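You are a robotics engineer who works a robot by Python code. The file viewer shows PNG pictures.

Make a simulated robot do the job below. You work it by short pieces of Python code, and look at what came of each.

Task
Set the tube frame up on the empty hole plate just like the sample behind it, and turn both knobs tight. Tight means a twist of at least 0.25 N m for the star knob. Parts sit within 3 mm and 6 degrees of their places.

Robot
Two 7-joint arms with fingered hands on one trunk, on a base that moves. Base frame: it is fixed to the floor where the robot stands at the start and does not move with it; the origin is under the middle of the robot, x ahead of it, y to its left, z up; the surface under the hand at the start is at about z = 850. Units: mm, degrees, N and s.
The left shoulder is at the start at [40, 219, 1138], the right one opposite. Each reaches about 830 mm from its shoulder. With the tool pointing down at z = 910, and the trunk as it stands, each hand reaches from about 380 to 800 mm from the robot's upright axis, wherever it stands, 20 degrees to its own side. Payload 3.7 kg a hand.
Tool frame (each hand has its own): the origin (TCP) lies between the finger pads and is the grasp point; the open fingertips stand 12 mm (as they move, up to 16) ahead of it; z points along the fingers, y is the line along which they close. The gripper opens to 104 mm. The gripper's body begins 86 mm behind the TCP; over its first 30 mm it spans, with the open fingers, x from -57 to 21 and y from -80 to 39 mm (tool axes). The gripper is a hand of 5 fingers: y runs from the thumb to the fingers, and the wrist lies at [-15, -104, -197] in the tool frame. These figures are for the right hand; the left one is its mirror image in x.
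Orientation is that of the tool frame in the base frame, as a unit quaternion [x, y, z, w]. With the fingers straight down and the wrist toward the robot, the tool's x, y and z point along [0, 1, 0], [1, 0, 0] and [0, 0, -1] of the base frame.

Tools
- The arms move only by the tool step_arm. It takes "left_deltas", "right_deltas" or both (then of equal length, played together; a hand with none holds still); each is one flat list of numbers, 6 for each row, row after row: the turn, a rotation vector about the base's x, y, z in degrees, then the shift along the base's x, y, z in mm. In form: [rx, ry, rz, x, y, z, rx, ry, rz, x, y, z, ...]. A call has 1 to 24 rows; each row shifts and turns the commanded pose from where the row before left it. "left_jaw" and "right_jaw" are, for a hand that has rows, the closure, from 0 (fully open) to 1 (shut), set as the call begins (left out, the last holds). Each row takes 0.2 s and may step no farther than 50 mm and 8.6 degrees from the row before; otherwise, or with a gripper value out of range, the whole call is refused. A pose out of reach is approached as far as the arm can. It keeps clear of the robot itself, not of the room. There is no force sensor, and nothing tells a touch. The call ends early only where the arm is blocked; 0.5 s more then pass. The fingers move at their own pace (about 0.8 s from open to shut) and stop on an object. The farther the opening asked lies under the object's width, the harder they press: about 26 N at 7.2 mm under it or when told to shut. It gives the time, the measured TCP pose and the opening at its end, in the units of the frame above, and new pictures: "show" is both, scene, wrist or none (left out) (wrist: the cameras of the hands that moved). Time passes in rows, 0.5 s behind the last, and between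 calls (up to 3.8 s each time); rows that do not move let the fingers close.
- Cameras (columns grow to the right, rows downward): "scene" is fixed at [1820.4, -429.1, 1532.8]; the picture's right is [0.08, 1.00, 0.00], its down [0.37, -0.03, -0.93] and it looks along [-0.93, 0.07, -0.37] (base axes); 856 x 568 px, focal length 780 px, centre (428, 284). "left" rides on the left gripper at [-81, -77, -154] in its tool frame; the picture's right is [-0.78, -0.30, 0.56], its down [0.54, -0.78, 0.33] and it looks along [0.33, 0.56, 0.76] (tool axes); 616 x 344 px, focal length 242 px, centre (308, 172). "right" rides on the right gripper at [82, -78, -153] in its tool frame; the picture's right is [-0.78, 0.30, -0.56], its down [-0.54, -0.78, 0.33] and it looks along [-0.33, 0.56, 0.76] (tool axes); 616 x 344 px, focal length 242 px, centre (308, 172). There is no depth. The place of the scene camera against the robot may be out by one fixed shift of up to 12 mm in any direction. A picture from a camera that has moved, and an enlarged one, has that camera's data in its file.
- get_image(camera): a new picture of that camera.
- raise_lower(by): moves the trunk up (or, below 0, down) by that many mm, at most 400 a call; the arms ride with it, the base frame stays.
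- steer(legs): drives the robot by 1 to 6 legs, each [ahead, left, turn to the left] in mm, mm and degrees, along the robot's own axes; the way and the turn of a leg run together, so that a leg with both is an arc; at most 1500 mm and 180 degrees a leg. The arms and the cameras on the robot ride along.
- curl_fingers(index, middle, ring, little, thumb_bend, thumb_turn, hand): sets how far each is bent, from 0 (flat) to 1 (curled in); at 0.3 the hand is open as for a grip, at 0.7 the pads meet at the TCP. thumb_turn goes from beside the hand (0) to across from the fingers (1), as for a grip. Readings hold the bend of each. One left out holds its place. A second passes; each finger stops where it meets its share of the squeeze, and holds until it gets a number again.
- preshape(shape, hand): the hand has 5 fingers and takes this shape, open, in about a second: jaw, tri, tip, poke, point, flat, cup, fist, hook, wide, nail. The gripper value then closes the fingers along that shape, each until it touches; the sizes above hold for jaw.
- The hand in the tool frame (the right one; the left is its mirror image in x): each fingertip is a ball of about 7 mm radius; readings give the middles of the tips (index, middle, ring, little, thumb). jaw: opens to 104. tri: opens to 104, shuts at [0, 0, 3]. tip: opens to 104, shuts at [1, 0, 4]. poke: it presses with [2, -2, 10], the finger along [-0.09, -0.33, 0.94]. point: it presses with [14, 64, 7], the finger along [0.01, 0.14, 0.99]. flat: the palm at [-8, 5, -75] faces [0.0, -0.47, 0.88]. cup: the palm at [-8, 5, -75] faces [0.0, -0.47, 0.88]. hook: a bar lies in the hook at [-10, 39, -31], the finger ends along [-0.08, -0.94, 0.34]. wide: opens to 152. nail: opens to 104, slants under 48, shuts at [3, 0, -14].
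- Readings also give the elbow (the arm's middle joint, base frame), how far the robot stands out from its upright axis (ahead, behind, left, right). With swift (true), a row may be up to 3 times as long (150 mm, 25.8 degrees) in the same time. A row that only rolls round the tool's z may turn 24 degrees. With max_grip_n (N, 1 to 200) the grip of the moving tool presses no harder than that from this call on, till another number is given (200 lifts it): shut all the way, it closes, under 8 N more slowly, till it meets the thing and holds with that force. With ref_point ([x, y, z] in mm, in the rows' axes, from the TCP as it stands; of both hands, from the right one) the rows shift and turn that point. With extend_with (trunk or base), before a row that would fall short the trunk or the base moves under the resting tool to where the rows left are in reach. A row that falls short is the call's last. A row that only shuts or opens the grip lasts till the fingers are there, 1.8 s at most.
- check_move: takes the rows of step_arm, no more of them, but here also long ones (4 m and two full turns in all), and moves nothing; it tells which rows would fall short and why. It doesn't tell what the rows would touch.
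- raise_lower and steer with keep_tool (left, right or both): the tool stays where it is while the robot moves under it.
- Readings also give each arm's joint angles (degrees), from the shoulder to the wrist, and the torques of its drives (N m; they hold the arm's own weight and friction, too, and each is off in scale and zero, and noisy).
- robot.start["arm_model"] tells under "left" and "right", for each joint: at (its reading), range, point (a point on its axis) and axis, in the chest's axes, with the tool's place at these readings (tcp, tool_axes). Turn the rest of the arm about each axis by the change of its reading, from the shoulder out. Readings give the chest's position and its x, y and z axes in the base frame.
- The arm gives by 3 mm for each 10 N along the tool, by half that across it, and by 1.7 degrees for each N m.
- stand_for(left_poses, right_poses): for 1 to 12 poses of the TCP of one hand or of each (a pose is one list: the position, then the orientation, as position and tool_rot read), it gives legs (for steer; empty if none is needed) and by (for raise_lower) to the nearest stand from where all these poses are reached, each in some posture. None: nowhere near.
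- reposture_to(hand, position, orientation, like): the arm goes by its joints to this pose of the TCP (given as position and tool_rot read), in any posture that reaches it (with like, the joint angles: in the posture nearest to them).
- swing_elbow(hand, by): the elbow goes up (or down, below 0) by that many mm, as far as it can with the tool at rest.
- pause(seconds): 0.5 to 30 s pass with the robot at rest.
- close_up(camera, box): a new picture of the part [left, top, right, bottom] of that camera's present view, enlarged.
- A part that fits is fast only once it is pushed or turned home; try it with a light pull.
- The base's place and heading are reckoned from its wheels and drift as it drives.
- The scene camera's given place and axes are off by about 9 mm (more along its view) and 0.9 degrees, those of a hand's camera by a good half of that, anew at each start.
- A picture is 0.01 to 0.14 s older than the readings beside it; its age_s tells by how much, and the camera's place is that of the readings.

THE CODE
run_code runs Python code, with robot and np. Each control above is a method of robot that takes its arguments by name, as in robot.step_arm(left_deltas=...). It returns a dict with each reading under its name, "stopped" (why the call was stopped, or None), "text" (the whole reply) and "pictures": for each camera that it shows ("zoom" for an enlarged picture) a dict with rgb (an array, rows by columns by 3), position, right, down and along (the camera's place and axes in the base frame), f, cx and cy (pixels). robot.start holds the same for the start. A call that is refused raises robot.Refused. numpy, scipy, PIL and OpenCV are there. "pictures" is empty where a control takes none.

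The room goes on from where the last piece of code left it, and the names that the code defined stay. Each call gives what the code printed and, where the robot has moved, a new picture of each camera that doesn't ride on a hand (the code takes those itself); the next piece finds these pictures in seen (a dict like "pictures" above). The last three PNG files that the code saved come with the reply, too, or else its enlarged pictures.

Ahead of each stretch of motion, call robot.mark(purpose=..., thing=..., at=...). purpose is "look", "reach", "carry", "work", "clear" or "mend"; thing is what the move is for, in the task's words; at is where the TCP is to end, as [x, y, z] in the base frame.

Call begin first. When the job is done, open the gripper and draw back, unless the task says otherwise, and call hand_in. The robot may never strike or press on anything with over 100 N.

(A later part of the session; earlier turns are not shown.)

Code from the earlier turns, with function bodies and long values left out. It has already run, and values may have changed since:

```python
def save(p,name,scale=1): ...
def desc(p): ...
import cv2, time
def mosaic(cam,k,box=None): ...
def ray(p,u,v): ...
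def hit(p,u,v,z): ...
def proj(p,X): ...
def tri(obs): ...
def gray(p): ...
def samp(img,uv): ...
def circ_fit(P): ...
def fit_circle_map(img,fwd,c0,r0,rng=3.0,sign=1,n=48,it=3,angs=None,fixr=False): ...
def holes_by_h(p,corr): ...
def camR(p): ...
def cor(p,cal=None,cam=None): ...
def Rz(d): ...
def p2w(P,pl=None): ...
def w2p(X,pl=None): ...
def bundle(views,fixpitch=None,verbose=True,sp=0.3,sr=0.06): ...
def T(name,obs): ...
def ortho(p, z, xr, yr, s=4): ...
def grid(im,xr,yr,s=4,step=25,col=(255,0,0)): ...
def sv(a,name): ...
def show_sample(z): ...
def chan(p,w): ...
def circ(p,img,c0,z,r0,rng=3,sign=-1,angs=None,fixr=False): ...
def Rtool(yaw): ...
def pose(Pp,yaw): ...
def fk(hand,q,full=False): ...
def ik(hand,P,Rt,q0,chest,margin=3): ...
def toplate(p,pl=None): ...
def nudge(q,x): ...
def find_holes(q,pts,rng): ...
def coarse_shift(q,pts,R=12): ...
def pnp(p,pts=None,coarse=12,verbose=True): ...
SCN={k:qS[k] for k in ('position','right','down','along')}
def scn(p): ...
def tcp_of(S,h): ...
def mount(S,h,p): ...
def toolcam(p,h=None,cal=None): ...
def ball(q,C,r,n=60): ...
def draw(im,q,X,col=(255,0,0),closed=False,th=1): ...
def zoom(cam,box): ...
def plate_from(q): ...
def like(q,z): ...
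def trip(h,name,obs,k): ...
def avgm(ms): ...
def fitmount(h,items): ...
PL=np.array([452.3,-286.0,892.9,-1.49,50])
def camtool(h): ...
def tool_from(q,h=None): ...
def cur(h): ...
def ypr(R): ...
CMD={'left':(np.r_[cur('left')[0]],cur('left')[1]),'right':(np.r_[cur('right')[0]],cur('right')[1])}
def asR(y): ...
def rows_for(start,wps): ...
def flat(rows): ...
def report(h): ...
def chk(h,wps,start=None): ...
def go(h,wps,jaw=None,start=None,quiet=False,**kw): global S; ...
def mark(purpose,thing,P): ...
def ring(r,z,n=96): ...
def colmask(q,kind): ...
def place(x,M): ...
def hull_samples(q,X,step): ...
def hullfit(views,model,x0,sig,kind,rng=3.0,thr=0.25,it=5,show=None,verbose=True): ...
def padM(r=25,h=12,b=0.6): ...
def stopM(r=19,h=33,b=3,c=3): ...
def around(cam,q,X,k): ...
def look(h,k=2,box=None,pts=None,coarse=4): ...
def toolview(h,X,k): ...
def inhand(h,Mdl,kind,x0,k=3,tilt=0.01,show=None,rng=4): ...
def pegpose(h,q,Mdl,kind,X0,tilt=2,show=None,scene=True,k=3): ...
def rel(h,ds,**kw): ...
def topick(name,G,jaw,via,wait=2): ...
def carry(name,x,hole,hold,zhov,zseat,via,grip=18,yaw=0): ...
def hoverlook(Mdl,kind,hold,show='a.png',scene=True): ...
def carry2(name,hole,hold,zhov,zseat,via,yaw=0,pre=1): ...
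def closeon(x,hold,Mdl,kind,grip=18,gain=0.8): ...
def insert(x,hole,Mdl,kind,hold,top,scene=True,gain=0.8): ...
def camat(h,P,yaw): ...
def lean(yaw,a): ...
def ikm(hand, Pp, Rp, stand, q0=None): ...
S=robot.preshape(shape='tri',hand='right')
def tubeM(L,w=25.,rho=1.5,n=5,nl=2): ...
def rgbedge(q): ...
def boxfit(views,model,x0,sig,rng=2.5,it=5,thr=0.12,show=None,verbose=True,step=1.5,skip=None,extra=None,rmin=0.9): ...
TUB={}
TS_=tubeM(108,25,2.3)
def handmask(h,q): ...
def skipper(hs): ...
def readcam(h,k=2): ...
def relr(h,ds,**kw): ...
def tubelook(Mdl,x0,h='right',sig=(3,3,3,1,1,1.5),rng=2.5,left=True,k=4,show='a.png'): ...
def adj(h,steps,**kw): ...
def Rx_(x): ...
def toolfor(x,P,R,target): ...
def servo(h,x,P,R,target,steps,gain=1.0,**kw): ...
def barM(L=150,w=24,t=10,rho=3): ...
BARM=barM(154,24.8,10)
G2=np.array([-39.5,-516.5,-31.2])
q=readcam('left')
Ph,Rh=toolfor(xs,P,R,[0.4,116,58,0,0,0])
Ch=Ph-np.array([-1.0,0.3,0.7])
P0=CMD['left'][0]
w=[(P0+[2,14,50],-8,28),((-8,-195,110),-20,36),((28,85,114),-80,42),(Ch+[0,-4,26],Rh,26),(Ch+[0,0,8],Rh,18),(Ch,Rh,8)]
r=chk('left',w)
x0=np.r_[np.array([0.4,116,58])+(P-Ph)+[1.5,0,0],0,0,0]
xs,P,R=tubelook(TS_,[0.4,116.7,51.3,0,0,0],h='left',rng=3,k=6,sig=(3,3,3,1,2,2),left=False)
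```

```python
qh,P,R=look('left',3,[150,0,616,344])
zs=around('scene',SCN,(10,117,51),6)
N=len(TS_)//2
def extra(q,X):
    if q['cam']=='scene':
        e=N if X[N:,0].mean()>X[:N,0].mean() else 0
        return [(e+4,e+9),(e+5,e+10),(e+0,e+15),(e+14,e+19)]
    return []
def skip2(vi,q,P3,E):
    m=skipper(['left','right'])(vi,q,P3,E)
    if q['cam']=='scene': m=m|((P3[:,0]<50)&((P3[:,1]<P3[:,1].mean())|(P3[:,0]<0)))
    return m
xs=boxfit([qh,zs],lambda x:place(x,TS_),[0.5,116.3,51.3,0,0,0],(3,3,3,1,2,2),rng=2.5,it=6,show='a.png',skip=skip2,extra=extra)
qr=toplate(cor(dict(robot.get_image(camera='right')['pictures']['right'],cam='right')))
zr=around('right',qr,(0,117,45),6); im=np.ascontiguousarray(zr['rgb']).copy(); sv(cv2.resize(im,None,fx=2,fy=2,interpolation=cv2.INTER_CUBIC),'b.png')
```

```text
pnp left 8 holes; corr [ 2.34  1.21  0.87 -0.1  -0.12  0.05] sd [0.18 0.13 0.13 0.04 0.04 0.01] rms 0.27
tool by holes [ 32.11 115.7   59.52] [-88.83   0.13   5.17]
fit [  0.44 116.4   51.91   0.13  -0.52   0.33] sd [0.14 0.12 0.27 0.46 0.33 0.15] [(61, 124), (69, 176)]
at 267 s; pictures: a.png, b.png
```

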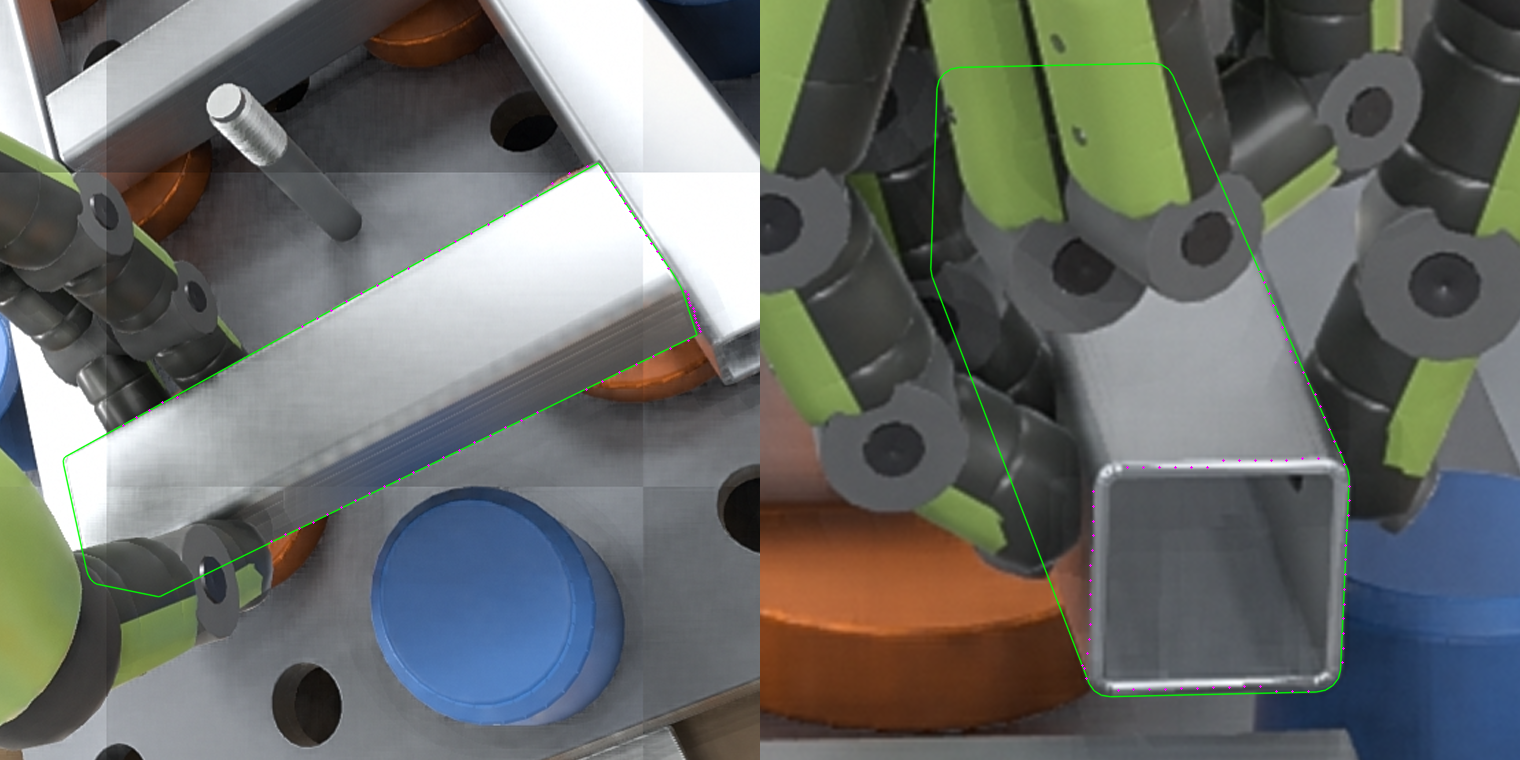

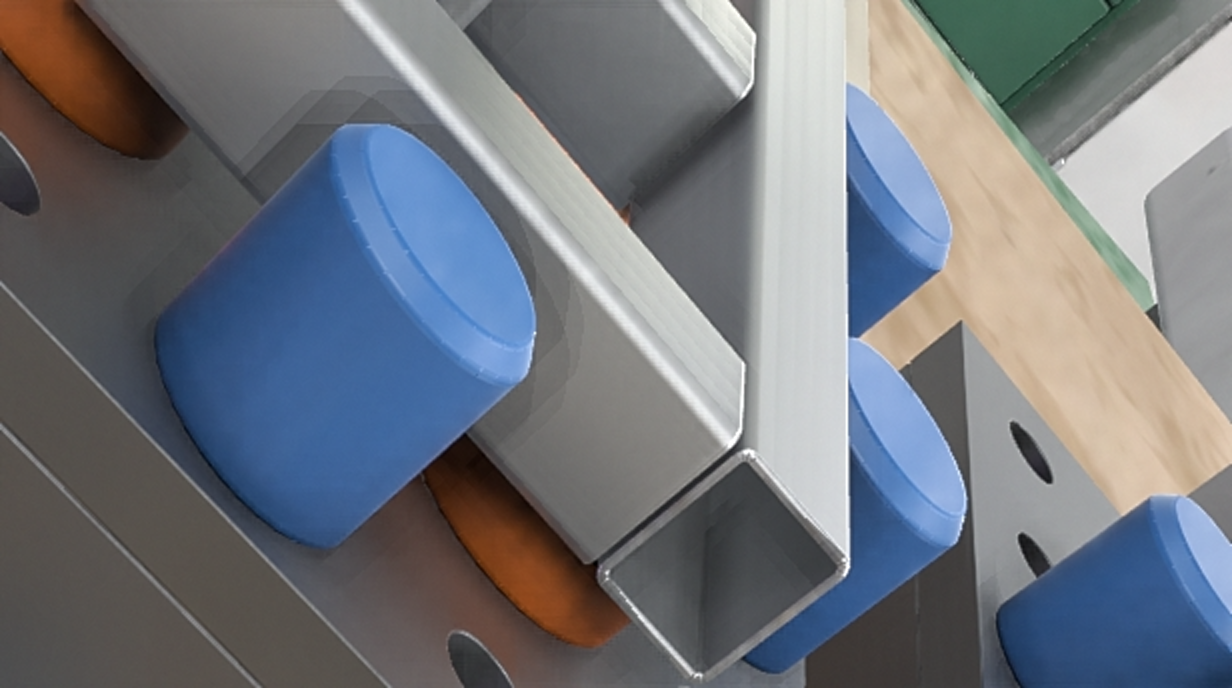

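```python
def tl(x0,rng=2.5):
    qh,P,R=look('left',3,[150,0,616,344]); zs=around('scene',SCN,np.array(x0[:3])+[10,0,0],6)
    def sk(vi,q,P3,E):
        m=skip2(vi,q,P3,E)
        if q['cam']=='scene': m=m|(P3[:,2]<37.3+(56-P3[:,0]).clip(0)*-0.44)
        return m
    return boxfit([qh,zs],lambda x:place(x,TS_),x0,(2,2,2,.7,1,1.5),rng=rng,it=6,show='a.png',skip=sk,extra=extra),P,R
adj('left',[((0,0.3,-9),(0,0.2,-0.2),3.2)])
xs,P,R=tl([0.4,116.7,43.2,0,0,0])
print(P[2])
assert P[2]<52.5 and abs(xs[4])<2 and abs(xs[0]-0.4)<1.3
d=np.array([0.3*(0.4-xs[0]),117.2-xs[1],24.2-xs[2]]); print(d)
adj('left',[(d+[0,0,3],(0,0,0),5),(d,(0,0,0),3)])
xs,P,R=tl([0.4,117.2,24.6,0,0,0],2.0)
```

```text
left t 268.4 at [ 29.63 114.71  51.6 ] [-89.43   0.36   5.74] cmd [ 32.09 114.91  49.72] [-89.14   0.07   5.47] gap 13.1 stopped None
   q [78.0, 41.5, -70.7, 82.4, 111.5, -80.9, -50.8] tq [14.45, 1.16, 7.71, -0.05, 0.93, 0.15, 0.0] chest z 1140.6
   tips [[-8.7, 14.1, 5.8], [9.7, 14.8, 2.8], [24.8, -4.0, -65.2], [37.0, -6.1, -69.9], [0.4, -19.4, 3.2]]
pnp left 9 holes; corr [ 2.67  0.57  0.21 -0.01 -0.06  0.05] sd [0.15 0.11 0.11 0.03 0.03 0.01] rms 0.39
tool by holes [ 31.88 115.95  51.18] [-89.39   0.26   5.66]
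fit [  0.05 116.96  43.61   0.03   0.58  -0.13] sd [0.14 0.12 0.28 0.47 0.31 0.16] [(61, 124), (62, 176)]
51.182165859330496
[  0.1    0.24 -19.41]
left t 270.5 at [ 27.5  115.55  31.3 ] [-89.43   0.24   5.51] cmd [ 32.19 115.15  30.31] [-89.14   0.07   5.47] gap 13.2 stopped None
   q [75.7, 41.7, -70.9, 82.4, 110.4, -79.2, -52.1] tq [13.64, 1.66, 7.33, -0.14, 0.67, 0.03, -0.02] chest z 1140.6
   tips [[-8.7, 14.1, 5.8], [9.7, 14.8, 2.8], [24.8, -4.0, -65.2], [37.0, -6.1, -69.9], [1.3, -18.9, 3.3]]
pnp left 6 holes; corr [ 2.36  1.76  0.57  0.07 -0.02  0.02] sd [0.29 0.3  0.16 0.1  0.08 0.02] rms 0.26
tool by holes [ 31.12 116.59  31.32] [-89.36   0.21   5.66]
fit [ -0.7  118.13  24.43  -0.59   0.51  -0.67] sd [0.12 0.12 0.32 0.51 0.35 0.25] [(63, 124), (29, 176)]
at 270 s; pictures: scene, a.png
```

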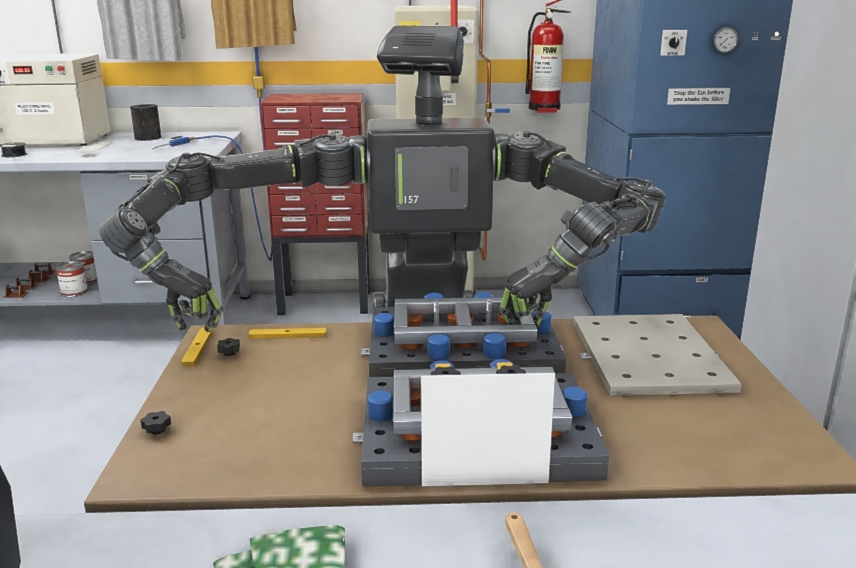

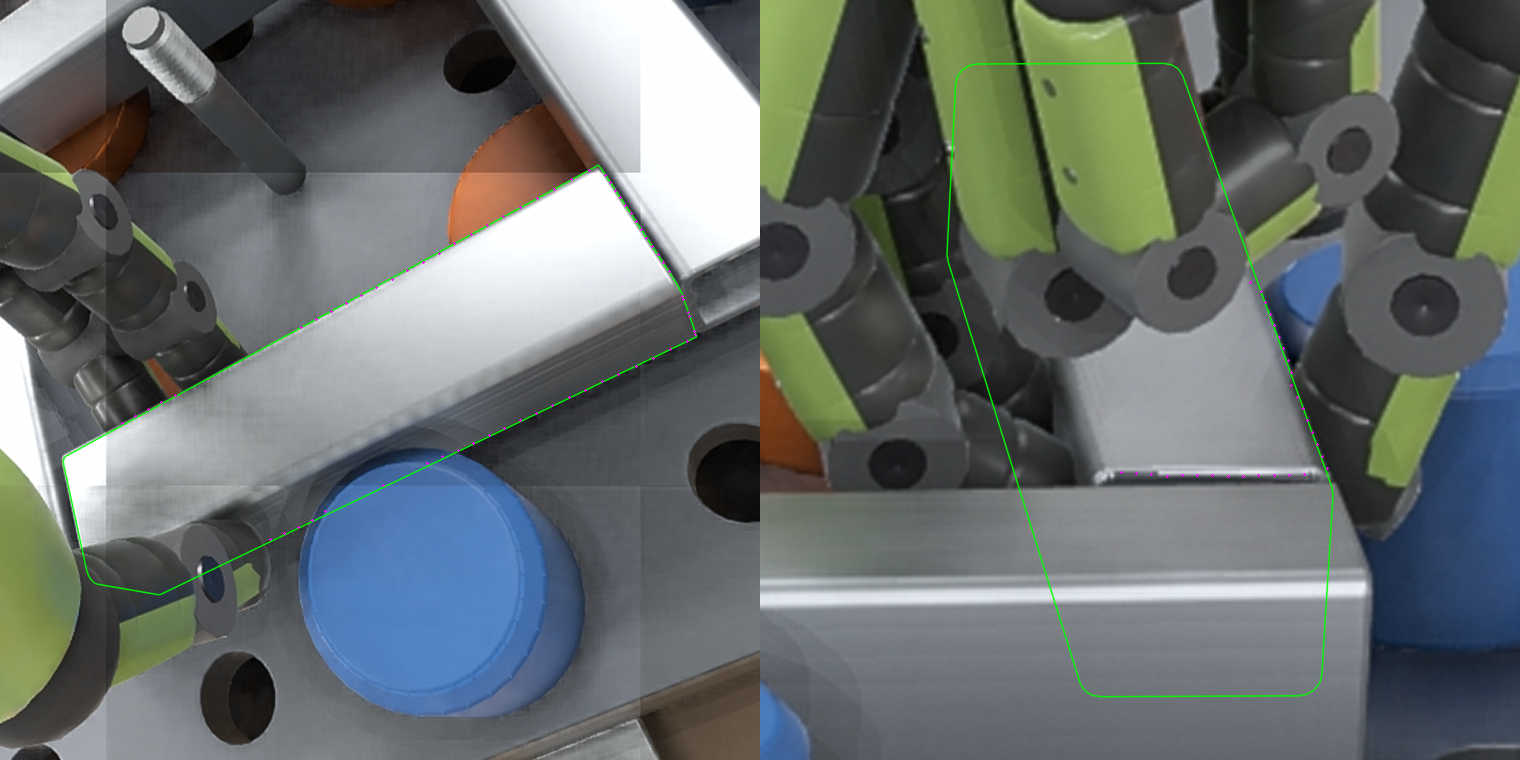

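```python
PARK=np.array([-60,300,215.])
print(proj(camat('left',PARK,-28),np.array([[0,-50,73],[0,50,73],[-77,-50,47],[-77,50,47]])))
P0=CMD['left'][0]
mark('clear','short tube 3',PARK)
go('left',['w','w',(P0+[0,0,22],None,22),(P0+[-4,10,66],-86,46),(PARK+[8,-14,-14],-34,40),(PARK,-28,25)],jaw=0.64)
qL,P,R=look('left',3,[250,0,616,250]); save(qL,'b.png')
zs=scn(mosaic('scene',6,[365,275,565,370])); 
xr=(-130,130); yr=(-180,180)
sv(np.vstack([grid(ortho(dict(p,**{k:(p2w(p[k]) if k=='position' else Rz(PL[3])@p[k]) for k in ('position','right','down','along')}),37,xr,yr,3),xr,yr,3,step=50) for p in (qL,zs)]),'a.png')
qR=readcam('right'); P,R=tool_from(qR); print(P,ypr(R)); save(qR,'c.png')
xb=hullfit([qR],lambda x:place(x,BARM),[-35,-516.5,-31.9,0,0,-0.7],[4,4,3,.05,.05,1],'yellow',rng=4,it=6,thr=0.15)
print('bar from hand',xb[:3]-P)
```

```text
[[483.57  -8.49]
 [439.98  57.56]
 [556.06   7.97]
 [506.91  80.84]]
left t 274.1 at [-63.25 300.96 215.6 ] [-27.84  -0.23  -0.28] cmd [-60. 300. 215.] [-28.   0.   0.] gap 37.9 stopped None
   q [92.2, 82.4, -59.7, 113.6, 101.4, -82.1, 4.8] tq [6.62, 0.0, 6.39, -2.16, 0.08, 0.38, -0.03] chest z 1143.6
   tips [[-9.0, 25.0, 3.8], [9.0, 25.7, 3.7], [24.8, -7.5, -56.7], [36.5, -8.5, -61.9], [0.2, -27.2, 3.0]]
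pnp left 12 holes; corr [ 2.39  0.43  0.65 -0.08 -0.03  0.09] sd [0.27 0.25 0.31 0.04 0.04 0.02] rms 0.4
tool by holes [-62.91 301.53 214.2 ] [-27.78  -0.3   -0.29]
[ -41.26 -514.49    5.74] [89.34  0.34  0.21]
fit [ -36.69 -513.66  -31.91    0.     -0.     -0.68] sd [0.06 0.14 0.36 0.05 0.05 0.05] [(131, 232, 0.06)]
bar from hand [  4.57   0.84 -37.65]
at 274 s; pictures: scene, b.png, a.png, c.png
```

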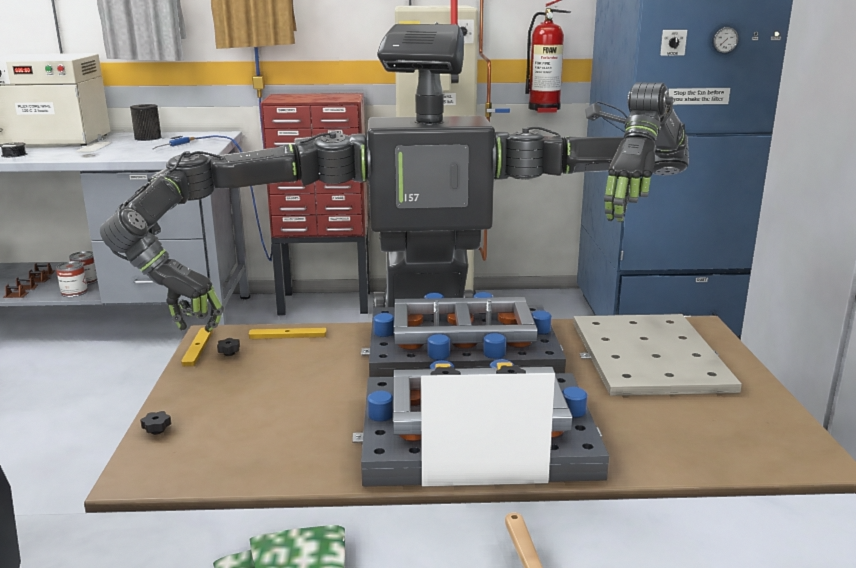

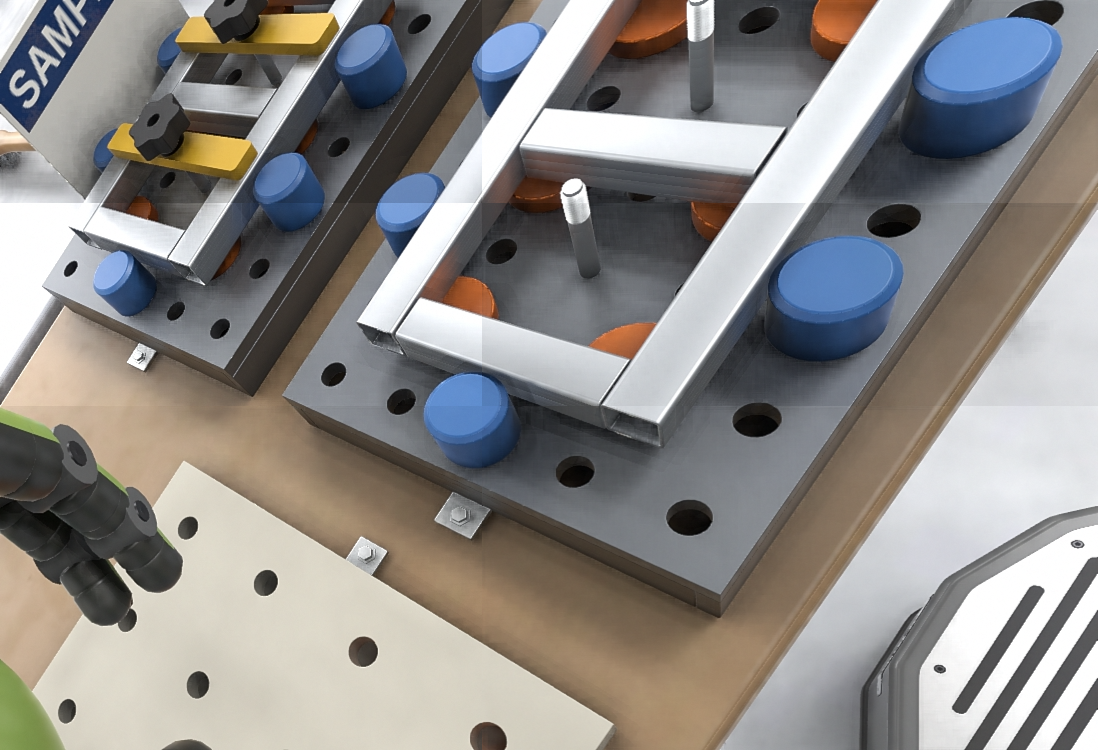

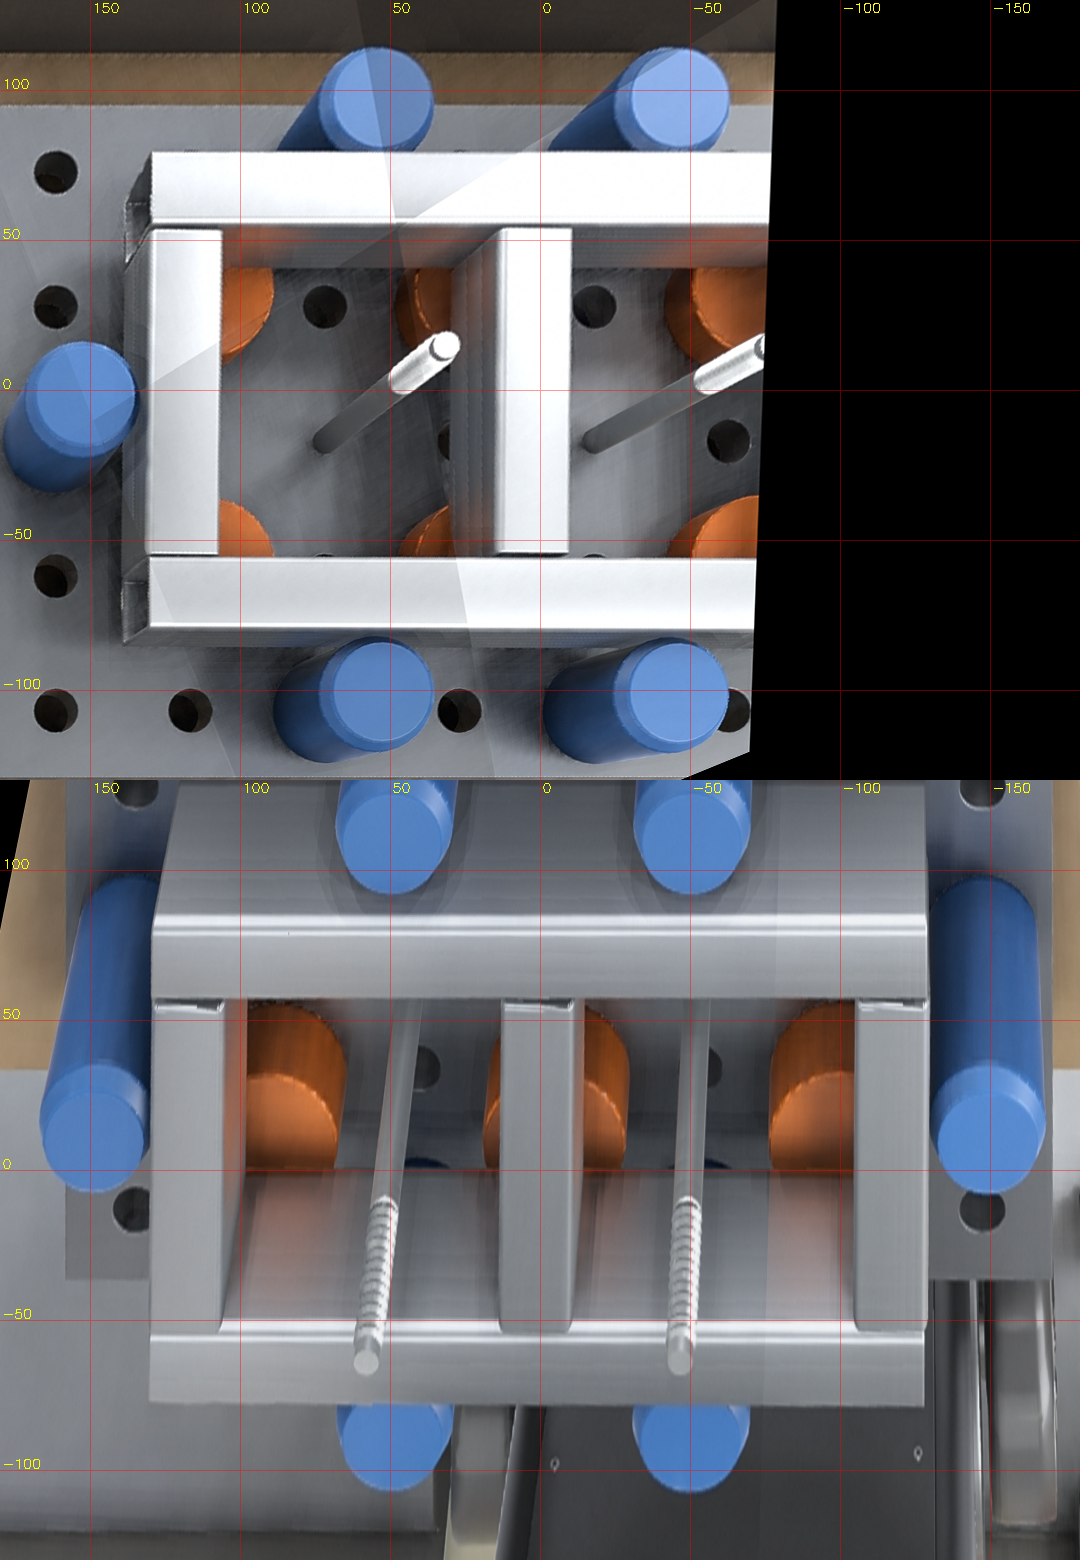

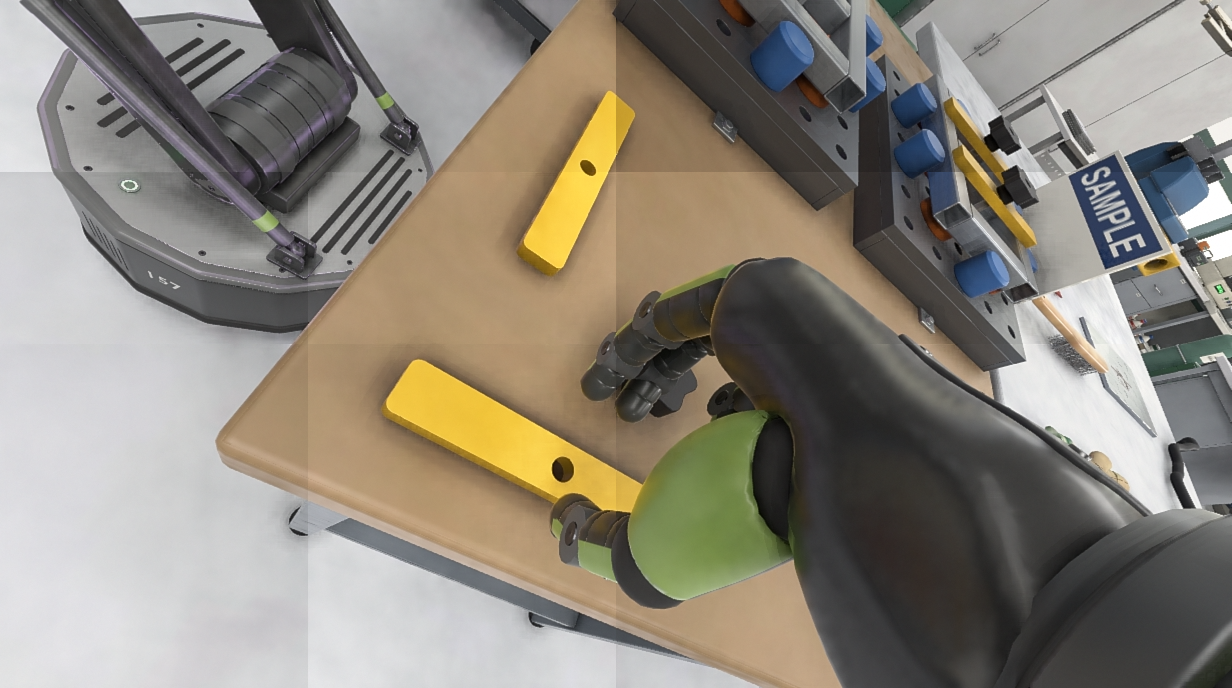

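```python
mark('reach','clamp bar 1',G2)
rel('right',[((0.8,0.7,-28),14),((0.8,0.7,-37.3),5)])
def barrel(x0,show=None,tilt=0.05):
    q=readcam('right'); P,R=tool_from(q)
    x=hullfit([q],lambda x:place(x,BARM),[*(P+x0[:3]),*x0[3:]],[3,3,3,tilt,tilt,2],'yellow',rng=3,it=6,thr=0.15,show=show)
    print('bar from hand',x[:3]-P,x[3:],'hand',P); return x,P,R
x,P,R=barrel(np.array([3.8,0,-0.8,0,0,-0.7]))
assert x[2]-P[2]>-1.8
go('right',['w','w'],jaw=1)
x,P,R=barrel(np.array([3.8,0,-0.8,0,0,-0.7]),'a.png')
save(around('scene',SCN,(-36,-516,-20),6),'b.png')
```

```text
right t 275.5 at [ -40.28 -516.72  -31.9 ] [89.31  0.34  0.23] cmd [ -39.7 -514.8  -34.5] [89.3  0.   0. ] gap 36.0 stopped None
   q [73.4, 76.2, -84.9, 67.2, 127.7, -84.9, -102.3] tq [11.13, 3.66, 3.28, -0.74, 0.39, 0.15, -0.25] chest z 1143.6
   tips [[8.5, 24.7, 4.0], [-8.8, 25.4, 4.3], [-25.5, -6.7, -55.4], [-37.0, -9.2, -62.5], [0.0, -25.7, 3.3]]
fit [ -36.06 -513.75  -31.8     0.     -0.     -0.6 ] sd [0.06 0.16 0.33 0.05 0.05 0.07] [(121, 228, 0.11)]
bar from hand [ 4.5   1.8  -1.74] [ 0.  -0.  -0.6] hand [ -40.56 -515.55  -30.06]
right t 276.4 at [ -40.28 -516.72  -31.6 ] [89.31  0.11  0.12] cmd [ -39.7 -514.8  -34.5] [89.3  0.   0. ] gap 20.8 stopped None
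   q [73.4, 76.2, -84.8, 67.4, 127.5, -84.8, -102.2] tq [11.5, 3.76, 2.84, -0.22, 0.56, 0.05, -0.18] chest z 1143.5
   tips [[9.5, 15.7, 3.7], [-9.3, 17.2, 3.7], [-25.5, -6.7, -55.4], [-37.0, -9.2, -62.5], [0.8, -21.4, 3.0]]
fit [ -35.5  -516.03  -30.99    0.     -0.      0.43] sd [0.07 0.16 0.34 0.05 0.05 0.07] [(108, 228, 0.11)]
bar from hand [ 4.22 -1.06 -1.84] [ 0.   -0.    0.43] hand [ -39.72 -514.97  -29.14]
at 276 s; pictures: scene, a.png, b.png
```

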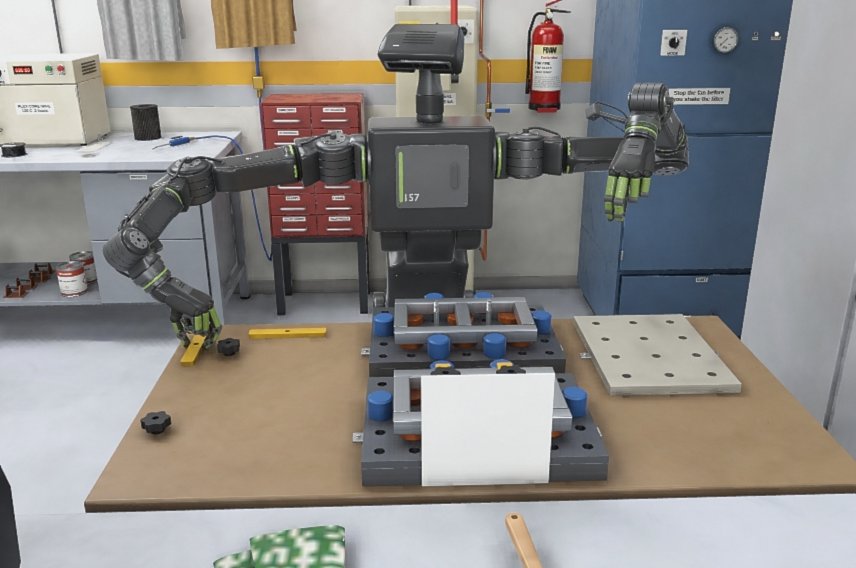

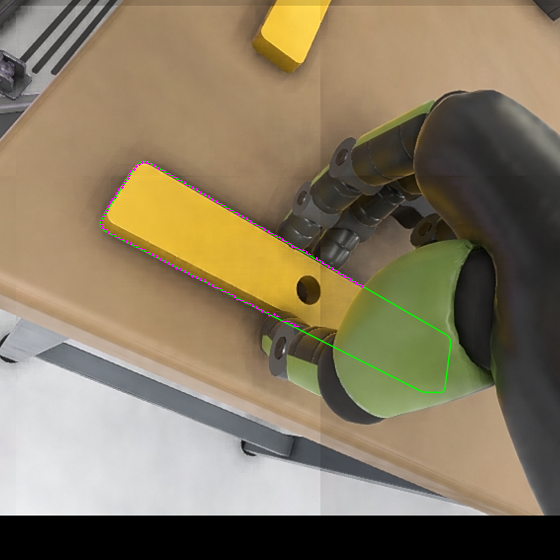

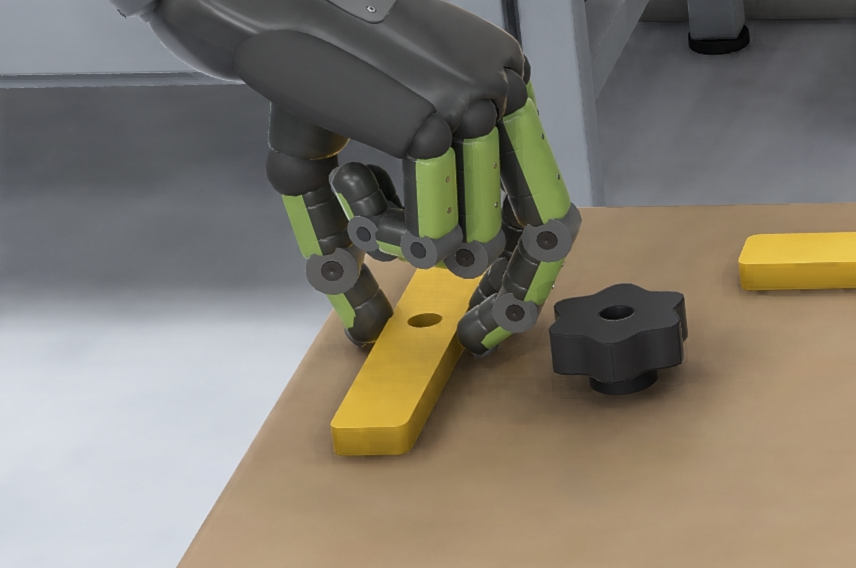

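```python
P0=CMD['right'][0]
mark('carry','clamp bar 1',(-4,50,48))
go('right',['w','w','w',(P0+[0,0,10],None,3.4)])
q=readcam('right'); P,R=tool_from(q)
x=hullfit([q,around('scene',SCN,(-36,-516,-25),6)],lambda x:place(x,BARM),[*(P+[4,-1,-1.8]),0,0,0],[3,3,3,2,2,2],'yellow',rng=3.5,it=6,thr=0.15,show='a.png'); print(x[:3]-P,P)
x1=hullfit([q],lambda x:place(x,BARM),[*(P+[4,-1,-1.8]),0,0,0],[3,3,3,.5,2,2],'yellow',rng=3.5,it=6,thr=0.15); print(x1[:3]-P)
save(around('scene',SCN,(-36,-516,-20),6),'b.png')
```

```text
right t 278.1 at [ -40.76 -517.23  -23.4 ] [89.31  0.34  0.23] cmd [ -39.7 -514.8  -24.5] [89.3  0.   0. ] gap 17.1 stopped None
   q [74.2, 76.9, -84.2, 68.2, 127.2, -85.8, -101.2] tq [15.44, 4.96, 4.37, -0.46, 0.9, -0.24, 0.04] chest z 1144.2
   tips [[8.7, 15.4, 3.0], [-9.3, 14.8, 2.9], [-24.6, -4.6, -65.0], [-37.3, -6.6, -70.0], [0.2, -17.8, 3.0]]
fit [ -37.07 -517.    -23.55    2.42    1.09    0.51] sd [0.07 0.1  0.08 0.86 0.1  0.04] [(101, 227, 0.11), (49, 147, 0.19)]
[ 3.88 -0.99 -1.26] [ -40.95 -516.01  -22.3 ]
fit [ -37.31 -517.41  -22.07   -0.      0.35    0.19] sd [0.13 0.26 0.56 0.5  0.66 0.3 ] [(97, 228, 0.06)]
[ 3.65 -1.4   0.22]
at 278 s; pictures: scene, a.png, b.png
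```

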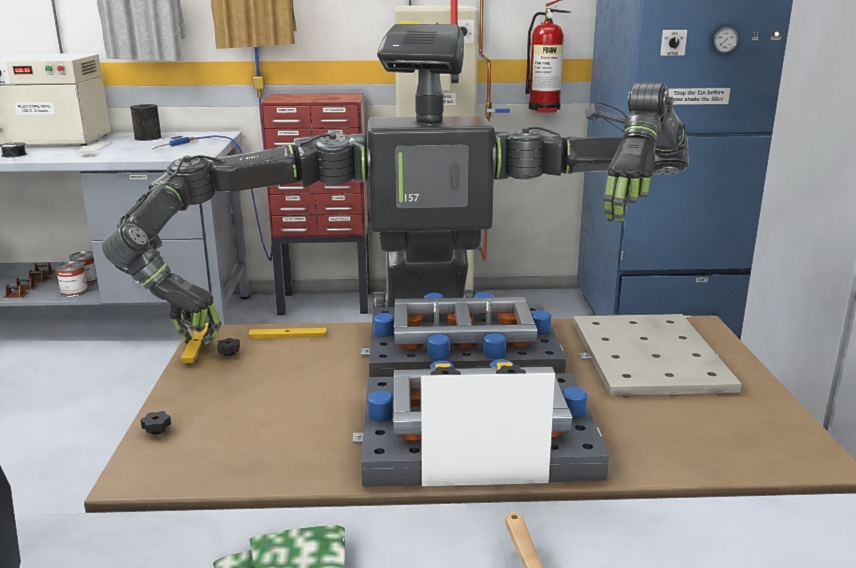

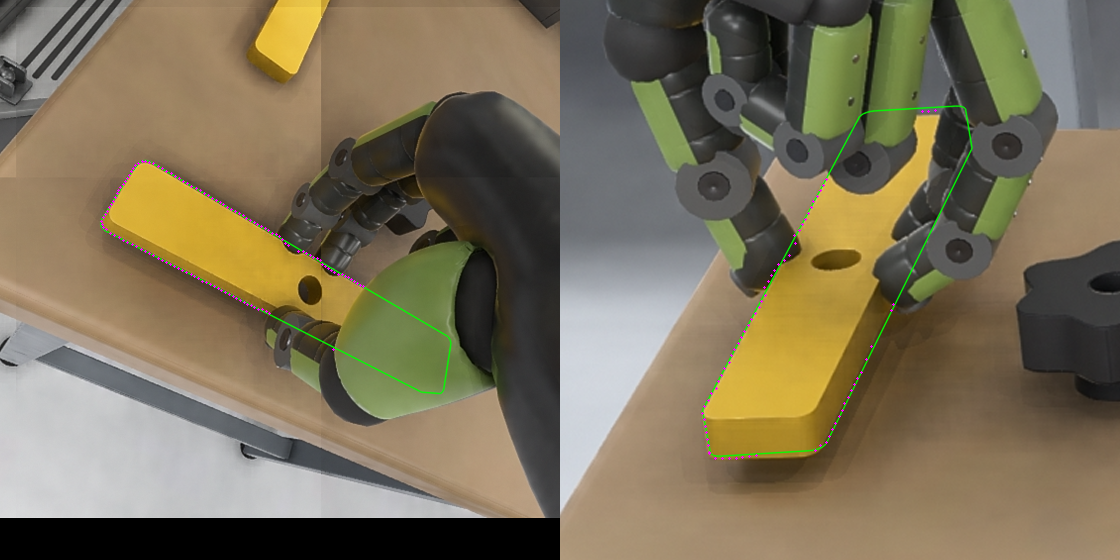

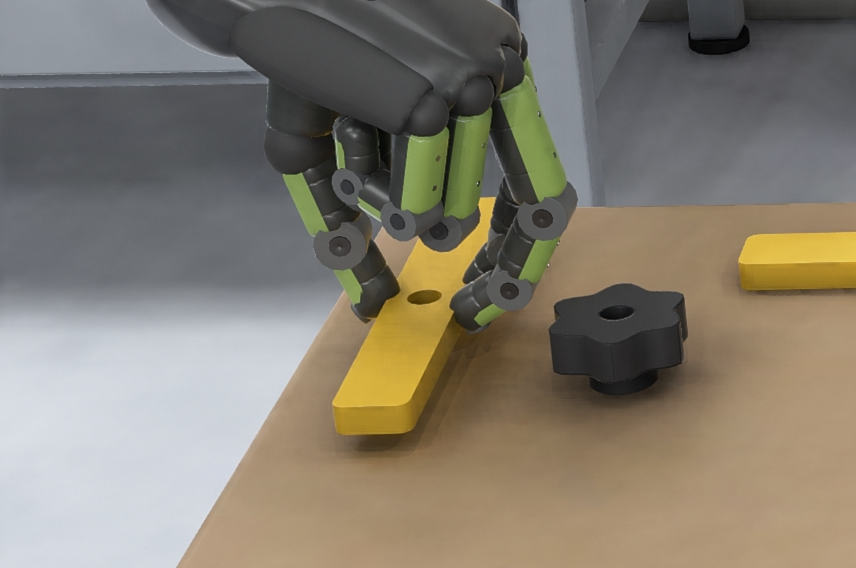

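```python
Ch=np.array([-3.9,51.2,79.5])-np.array([1.6,-0.3,2.0]); P0=CMD['right'][0]
w=[(P0+[0,1,14],None,14),(P0+[2,14,60],None,25),((-30,-440,88),89.2,36),((-12,-250,104),89,42),((-6,10,104),89,42),(Ch+[0,-10,18],89,32),(Ch+[0,0,7],89,16),(Ch,89,7)]
r=chk('right',w); assert 'every row is in reach' in r['text']
go('right',w)
def barlook(x0,show='a.png',left=True):
    q,P,R=look('right',3,[0,0,480,344])
    x0=np.r_[P+x0[:3],x0[3:]]
    vs=[q,around('scene',SCN,x0[:3],6)]
    if left: vs.append(pnp(mosaic('left',3,[330,0,616,230]),coarse=3,verbose=False))
    x=hullfit(vs,lambda x:place(x,BARM),x0,[3,3,3,2,2,2],'yellow',rng=3.5,it=6,thr=0.3,show=show)
    Rb=Rx_(x); z=around('right',q,x[:3],6)
    fwd=lambda Pp: proj(z,np.c_[Pp,np.zeros(len(Pp))]@Rb.T+x[:3])
    r=fit_circle_map(gray(z),fwd,[0,0],5.4,2.0); print('hole in the bar model',r)
    save(z,'b.png'); print('from hand',x[:3]-P)
    return x,P,R
x,P,R=barlook(np.array([3.9,-1.2,-1.2,0,0,0]))
```

```text
23 rows: every row is in reach
right fingertips at the last pose, as now bent (base frame): [[439.0, -221.0, 970.0], [457.0, -222.0, 970.0], [473.0, -243.0, 1038.0], [485.0, -245.0, 1043.0], [447.0, -255.0, 970.0]]
right t 283.6 at [-5.3  49.88 80.7 ] [88.85 -0.    0.34] cmd [-5.5 51.5 77.5] [89.  0.  0.] gap 16.6 stopped None
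   q [91.2, 17.5, -86.7, 88.8, 102.3, -58.1, -18.5] tq [24.53, 1.43, 5.49, 0.02, 0.37, 0.86, -0.1] chest z 1144.2
   tips [[8.8, 13.6, 3.4], [-9.3, 16.4, 4.4], [-25.5, -4.1, -65.4], [-37.3, -6.6, -70.0], [-0.8, -18.2, 2.2]]
pnp right 3 holes; corr [ 4.54 -2.1   0.47 -0.08 -0.12  0.08] sd [1.98 1.03 0.79 0.26 0.48 0.04] rms 0.12
tool by holes [-3.57 49.3  80.34] [88.97 -0.    0.22]
fit [ 1.49 48.57 78.72  3.42  2.67  2.05] sd [0.05 0.04 0.04 0.32 0.05 0.04] [(65, 224, 0.18), (28, 133, 0.37), (101, 250, 0.17)]
hole in the bar model (array([-0.45,  0.09]), np.float64(5.47431490959692), 0.12066941400638909, 1.0, 7.395634183704306)
from hand [ 5.07 -0.73 -1.62]
at 284 s; pictures: scene, a.png, b.png
```

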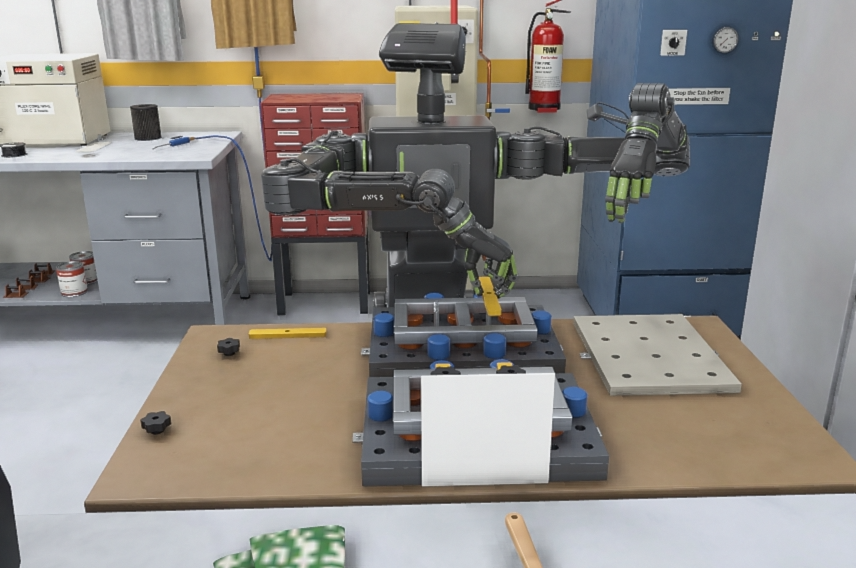

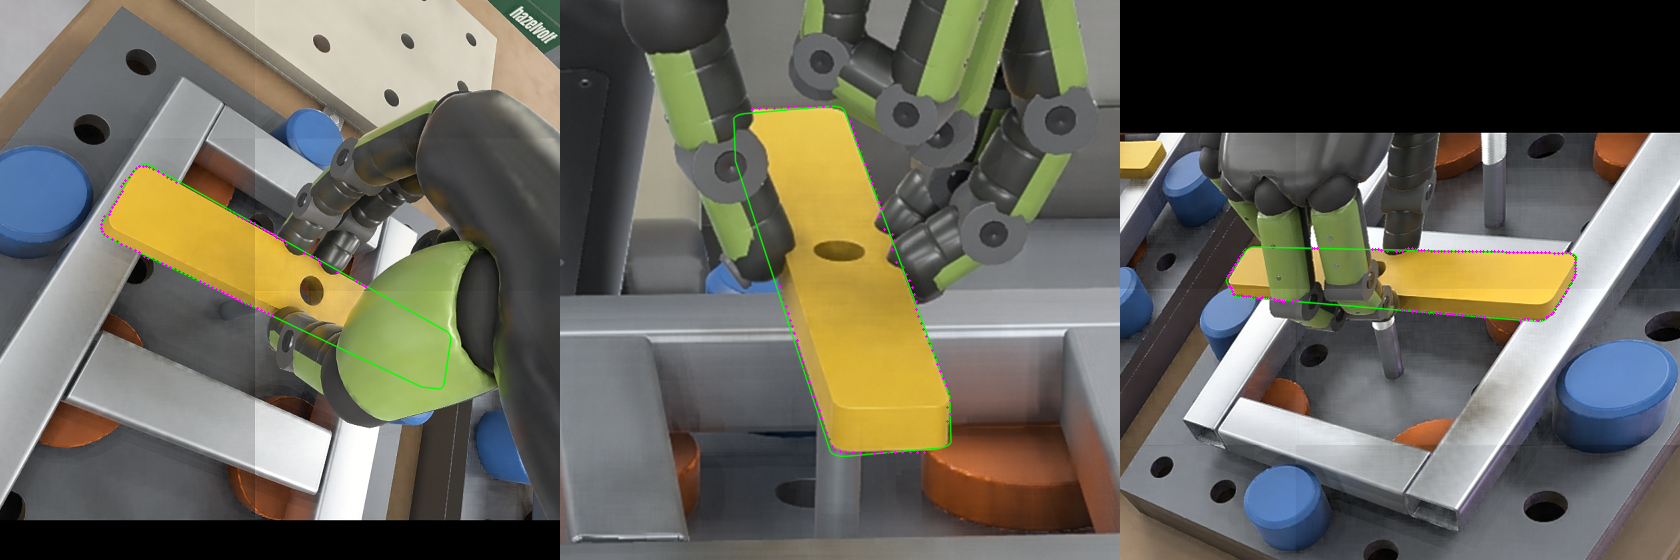

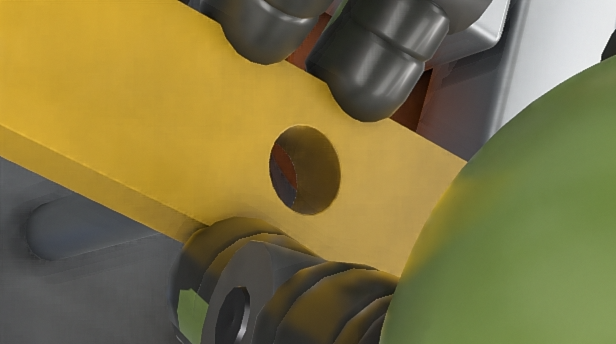

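```python
qL=pnp(mosaic('left',3,[200,0,616,344]),coarse=3)
zS=scn(mosaic('scene',6,[565,305,750,400]))
TH=[]
for xx in (-79,-3,73,149):
    for yy in (279,355,431):
        o=[]
        for q in (qL,zS):
            fwd=lambda Pp: proj(q,np.c_[Pp,np.full(len(Pp),-23.6)])
            r=fit_circle_map(gray(q),fwd,(xx,yy),8.05,3,n=36)
            if r is not None and r[3]>0.7 and abs(r[1]-8)<0.6: o.append((q,*fwd(r[0][None])[0]))
        if len(o)==2: X,e=tri(o); TH.append(X-[xx,yy,0]); print(xx,yy,X,e)
print(np.mean(TH,0),np.std(TH,0))
```

```text
pnp left 12 holes; corr [ 2.04  1.23  0.31 -0.1  -0.12  0.02] sd [0.26 0.27 0.34 0.05 0.04 0.02] rms 0.26
-79 279 [-78.92 279.15 -24.03] [0.12, 0.12]
-79 355 [-78.9  355.13 -24.04] [0.14, 0.14]
-79 431 [-78.9  431.15 -24.07] [0.17, 0.17]
-3 279 [ -2.93 279.14 -24.05] [0.11, 0.11]
-3 355 [ -2.9  355.13 -24.09] [0.15, 0.15]
-3 431 [ -2.89 431.12 -24.08] [0.16, 0.16]
73 279 [ 73.09 279.13 -24.03] [0.17, 0.17]
73 355 [ 73.1  355.11 -24.05] [0.16, 0.16]
149 279 [149.07 279.08 -24.06] [0.17, 0.17]
149 431 [149.09 431.12 -24.11] [0.15, 0.15]
[  0.09   0.13 -24.06] [0.01 0.02 0.03]
at 284 s; pictures: 1416_zoom.png, 1417_zoom.png, 1418_zoom.png
```

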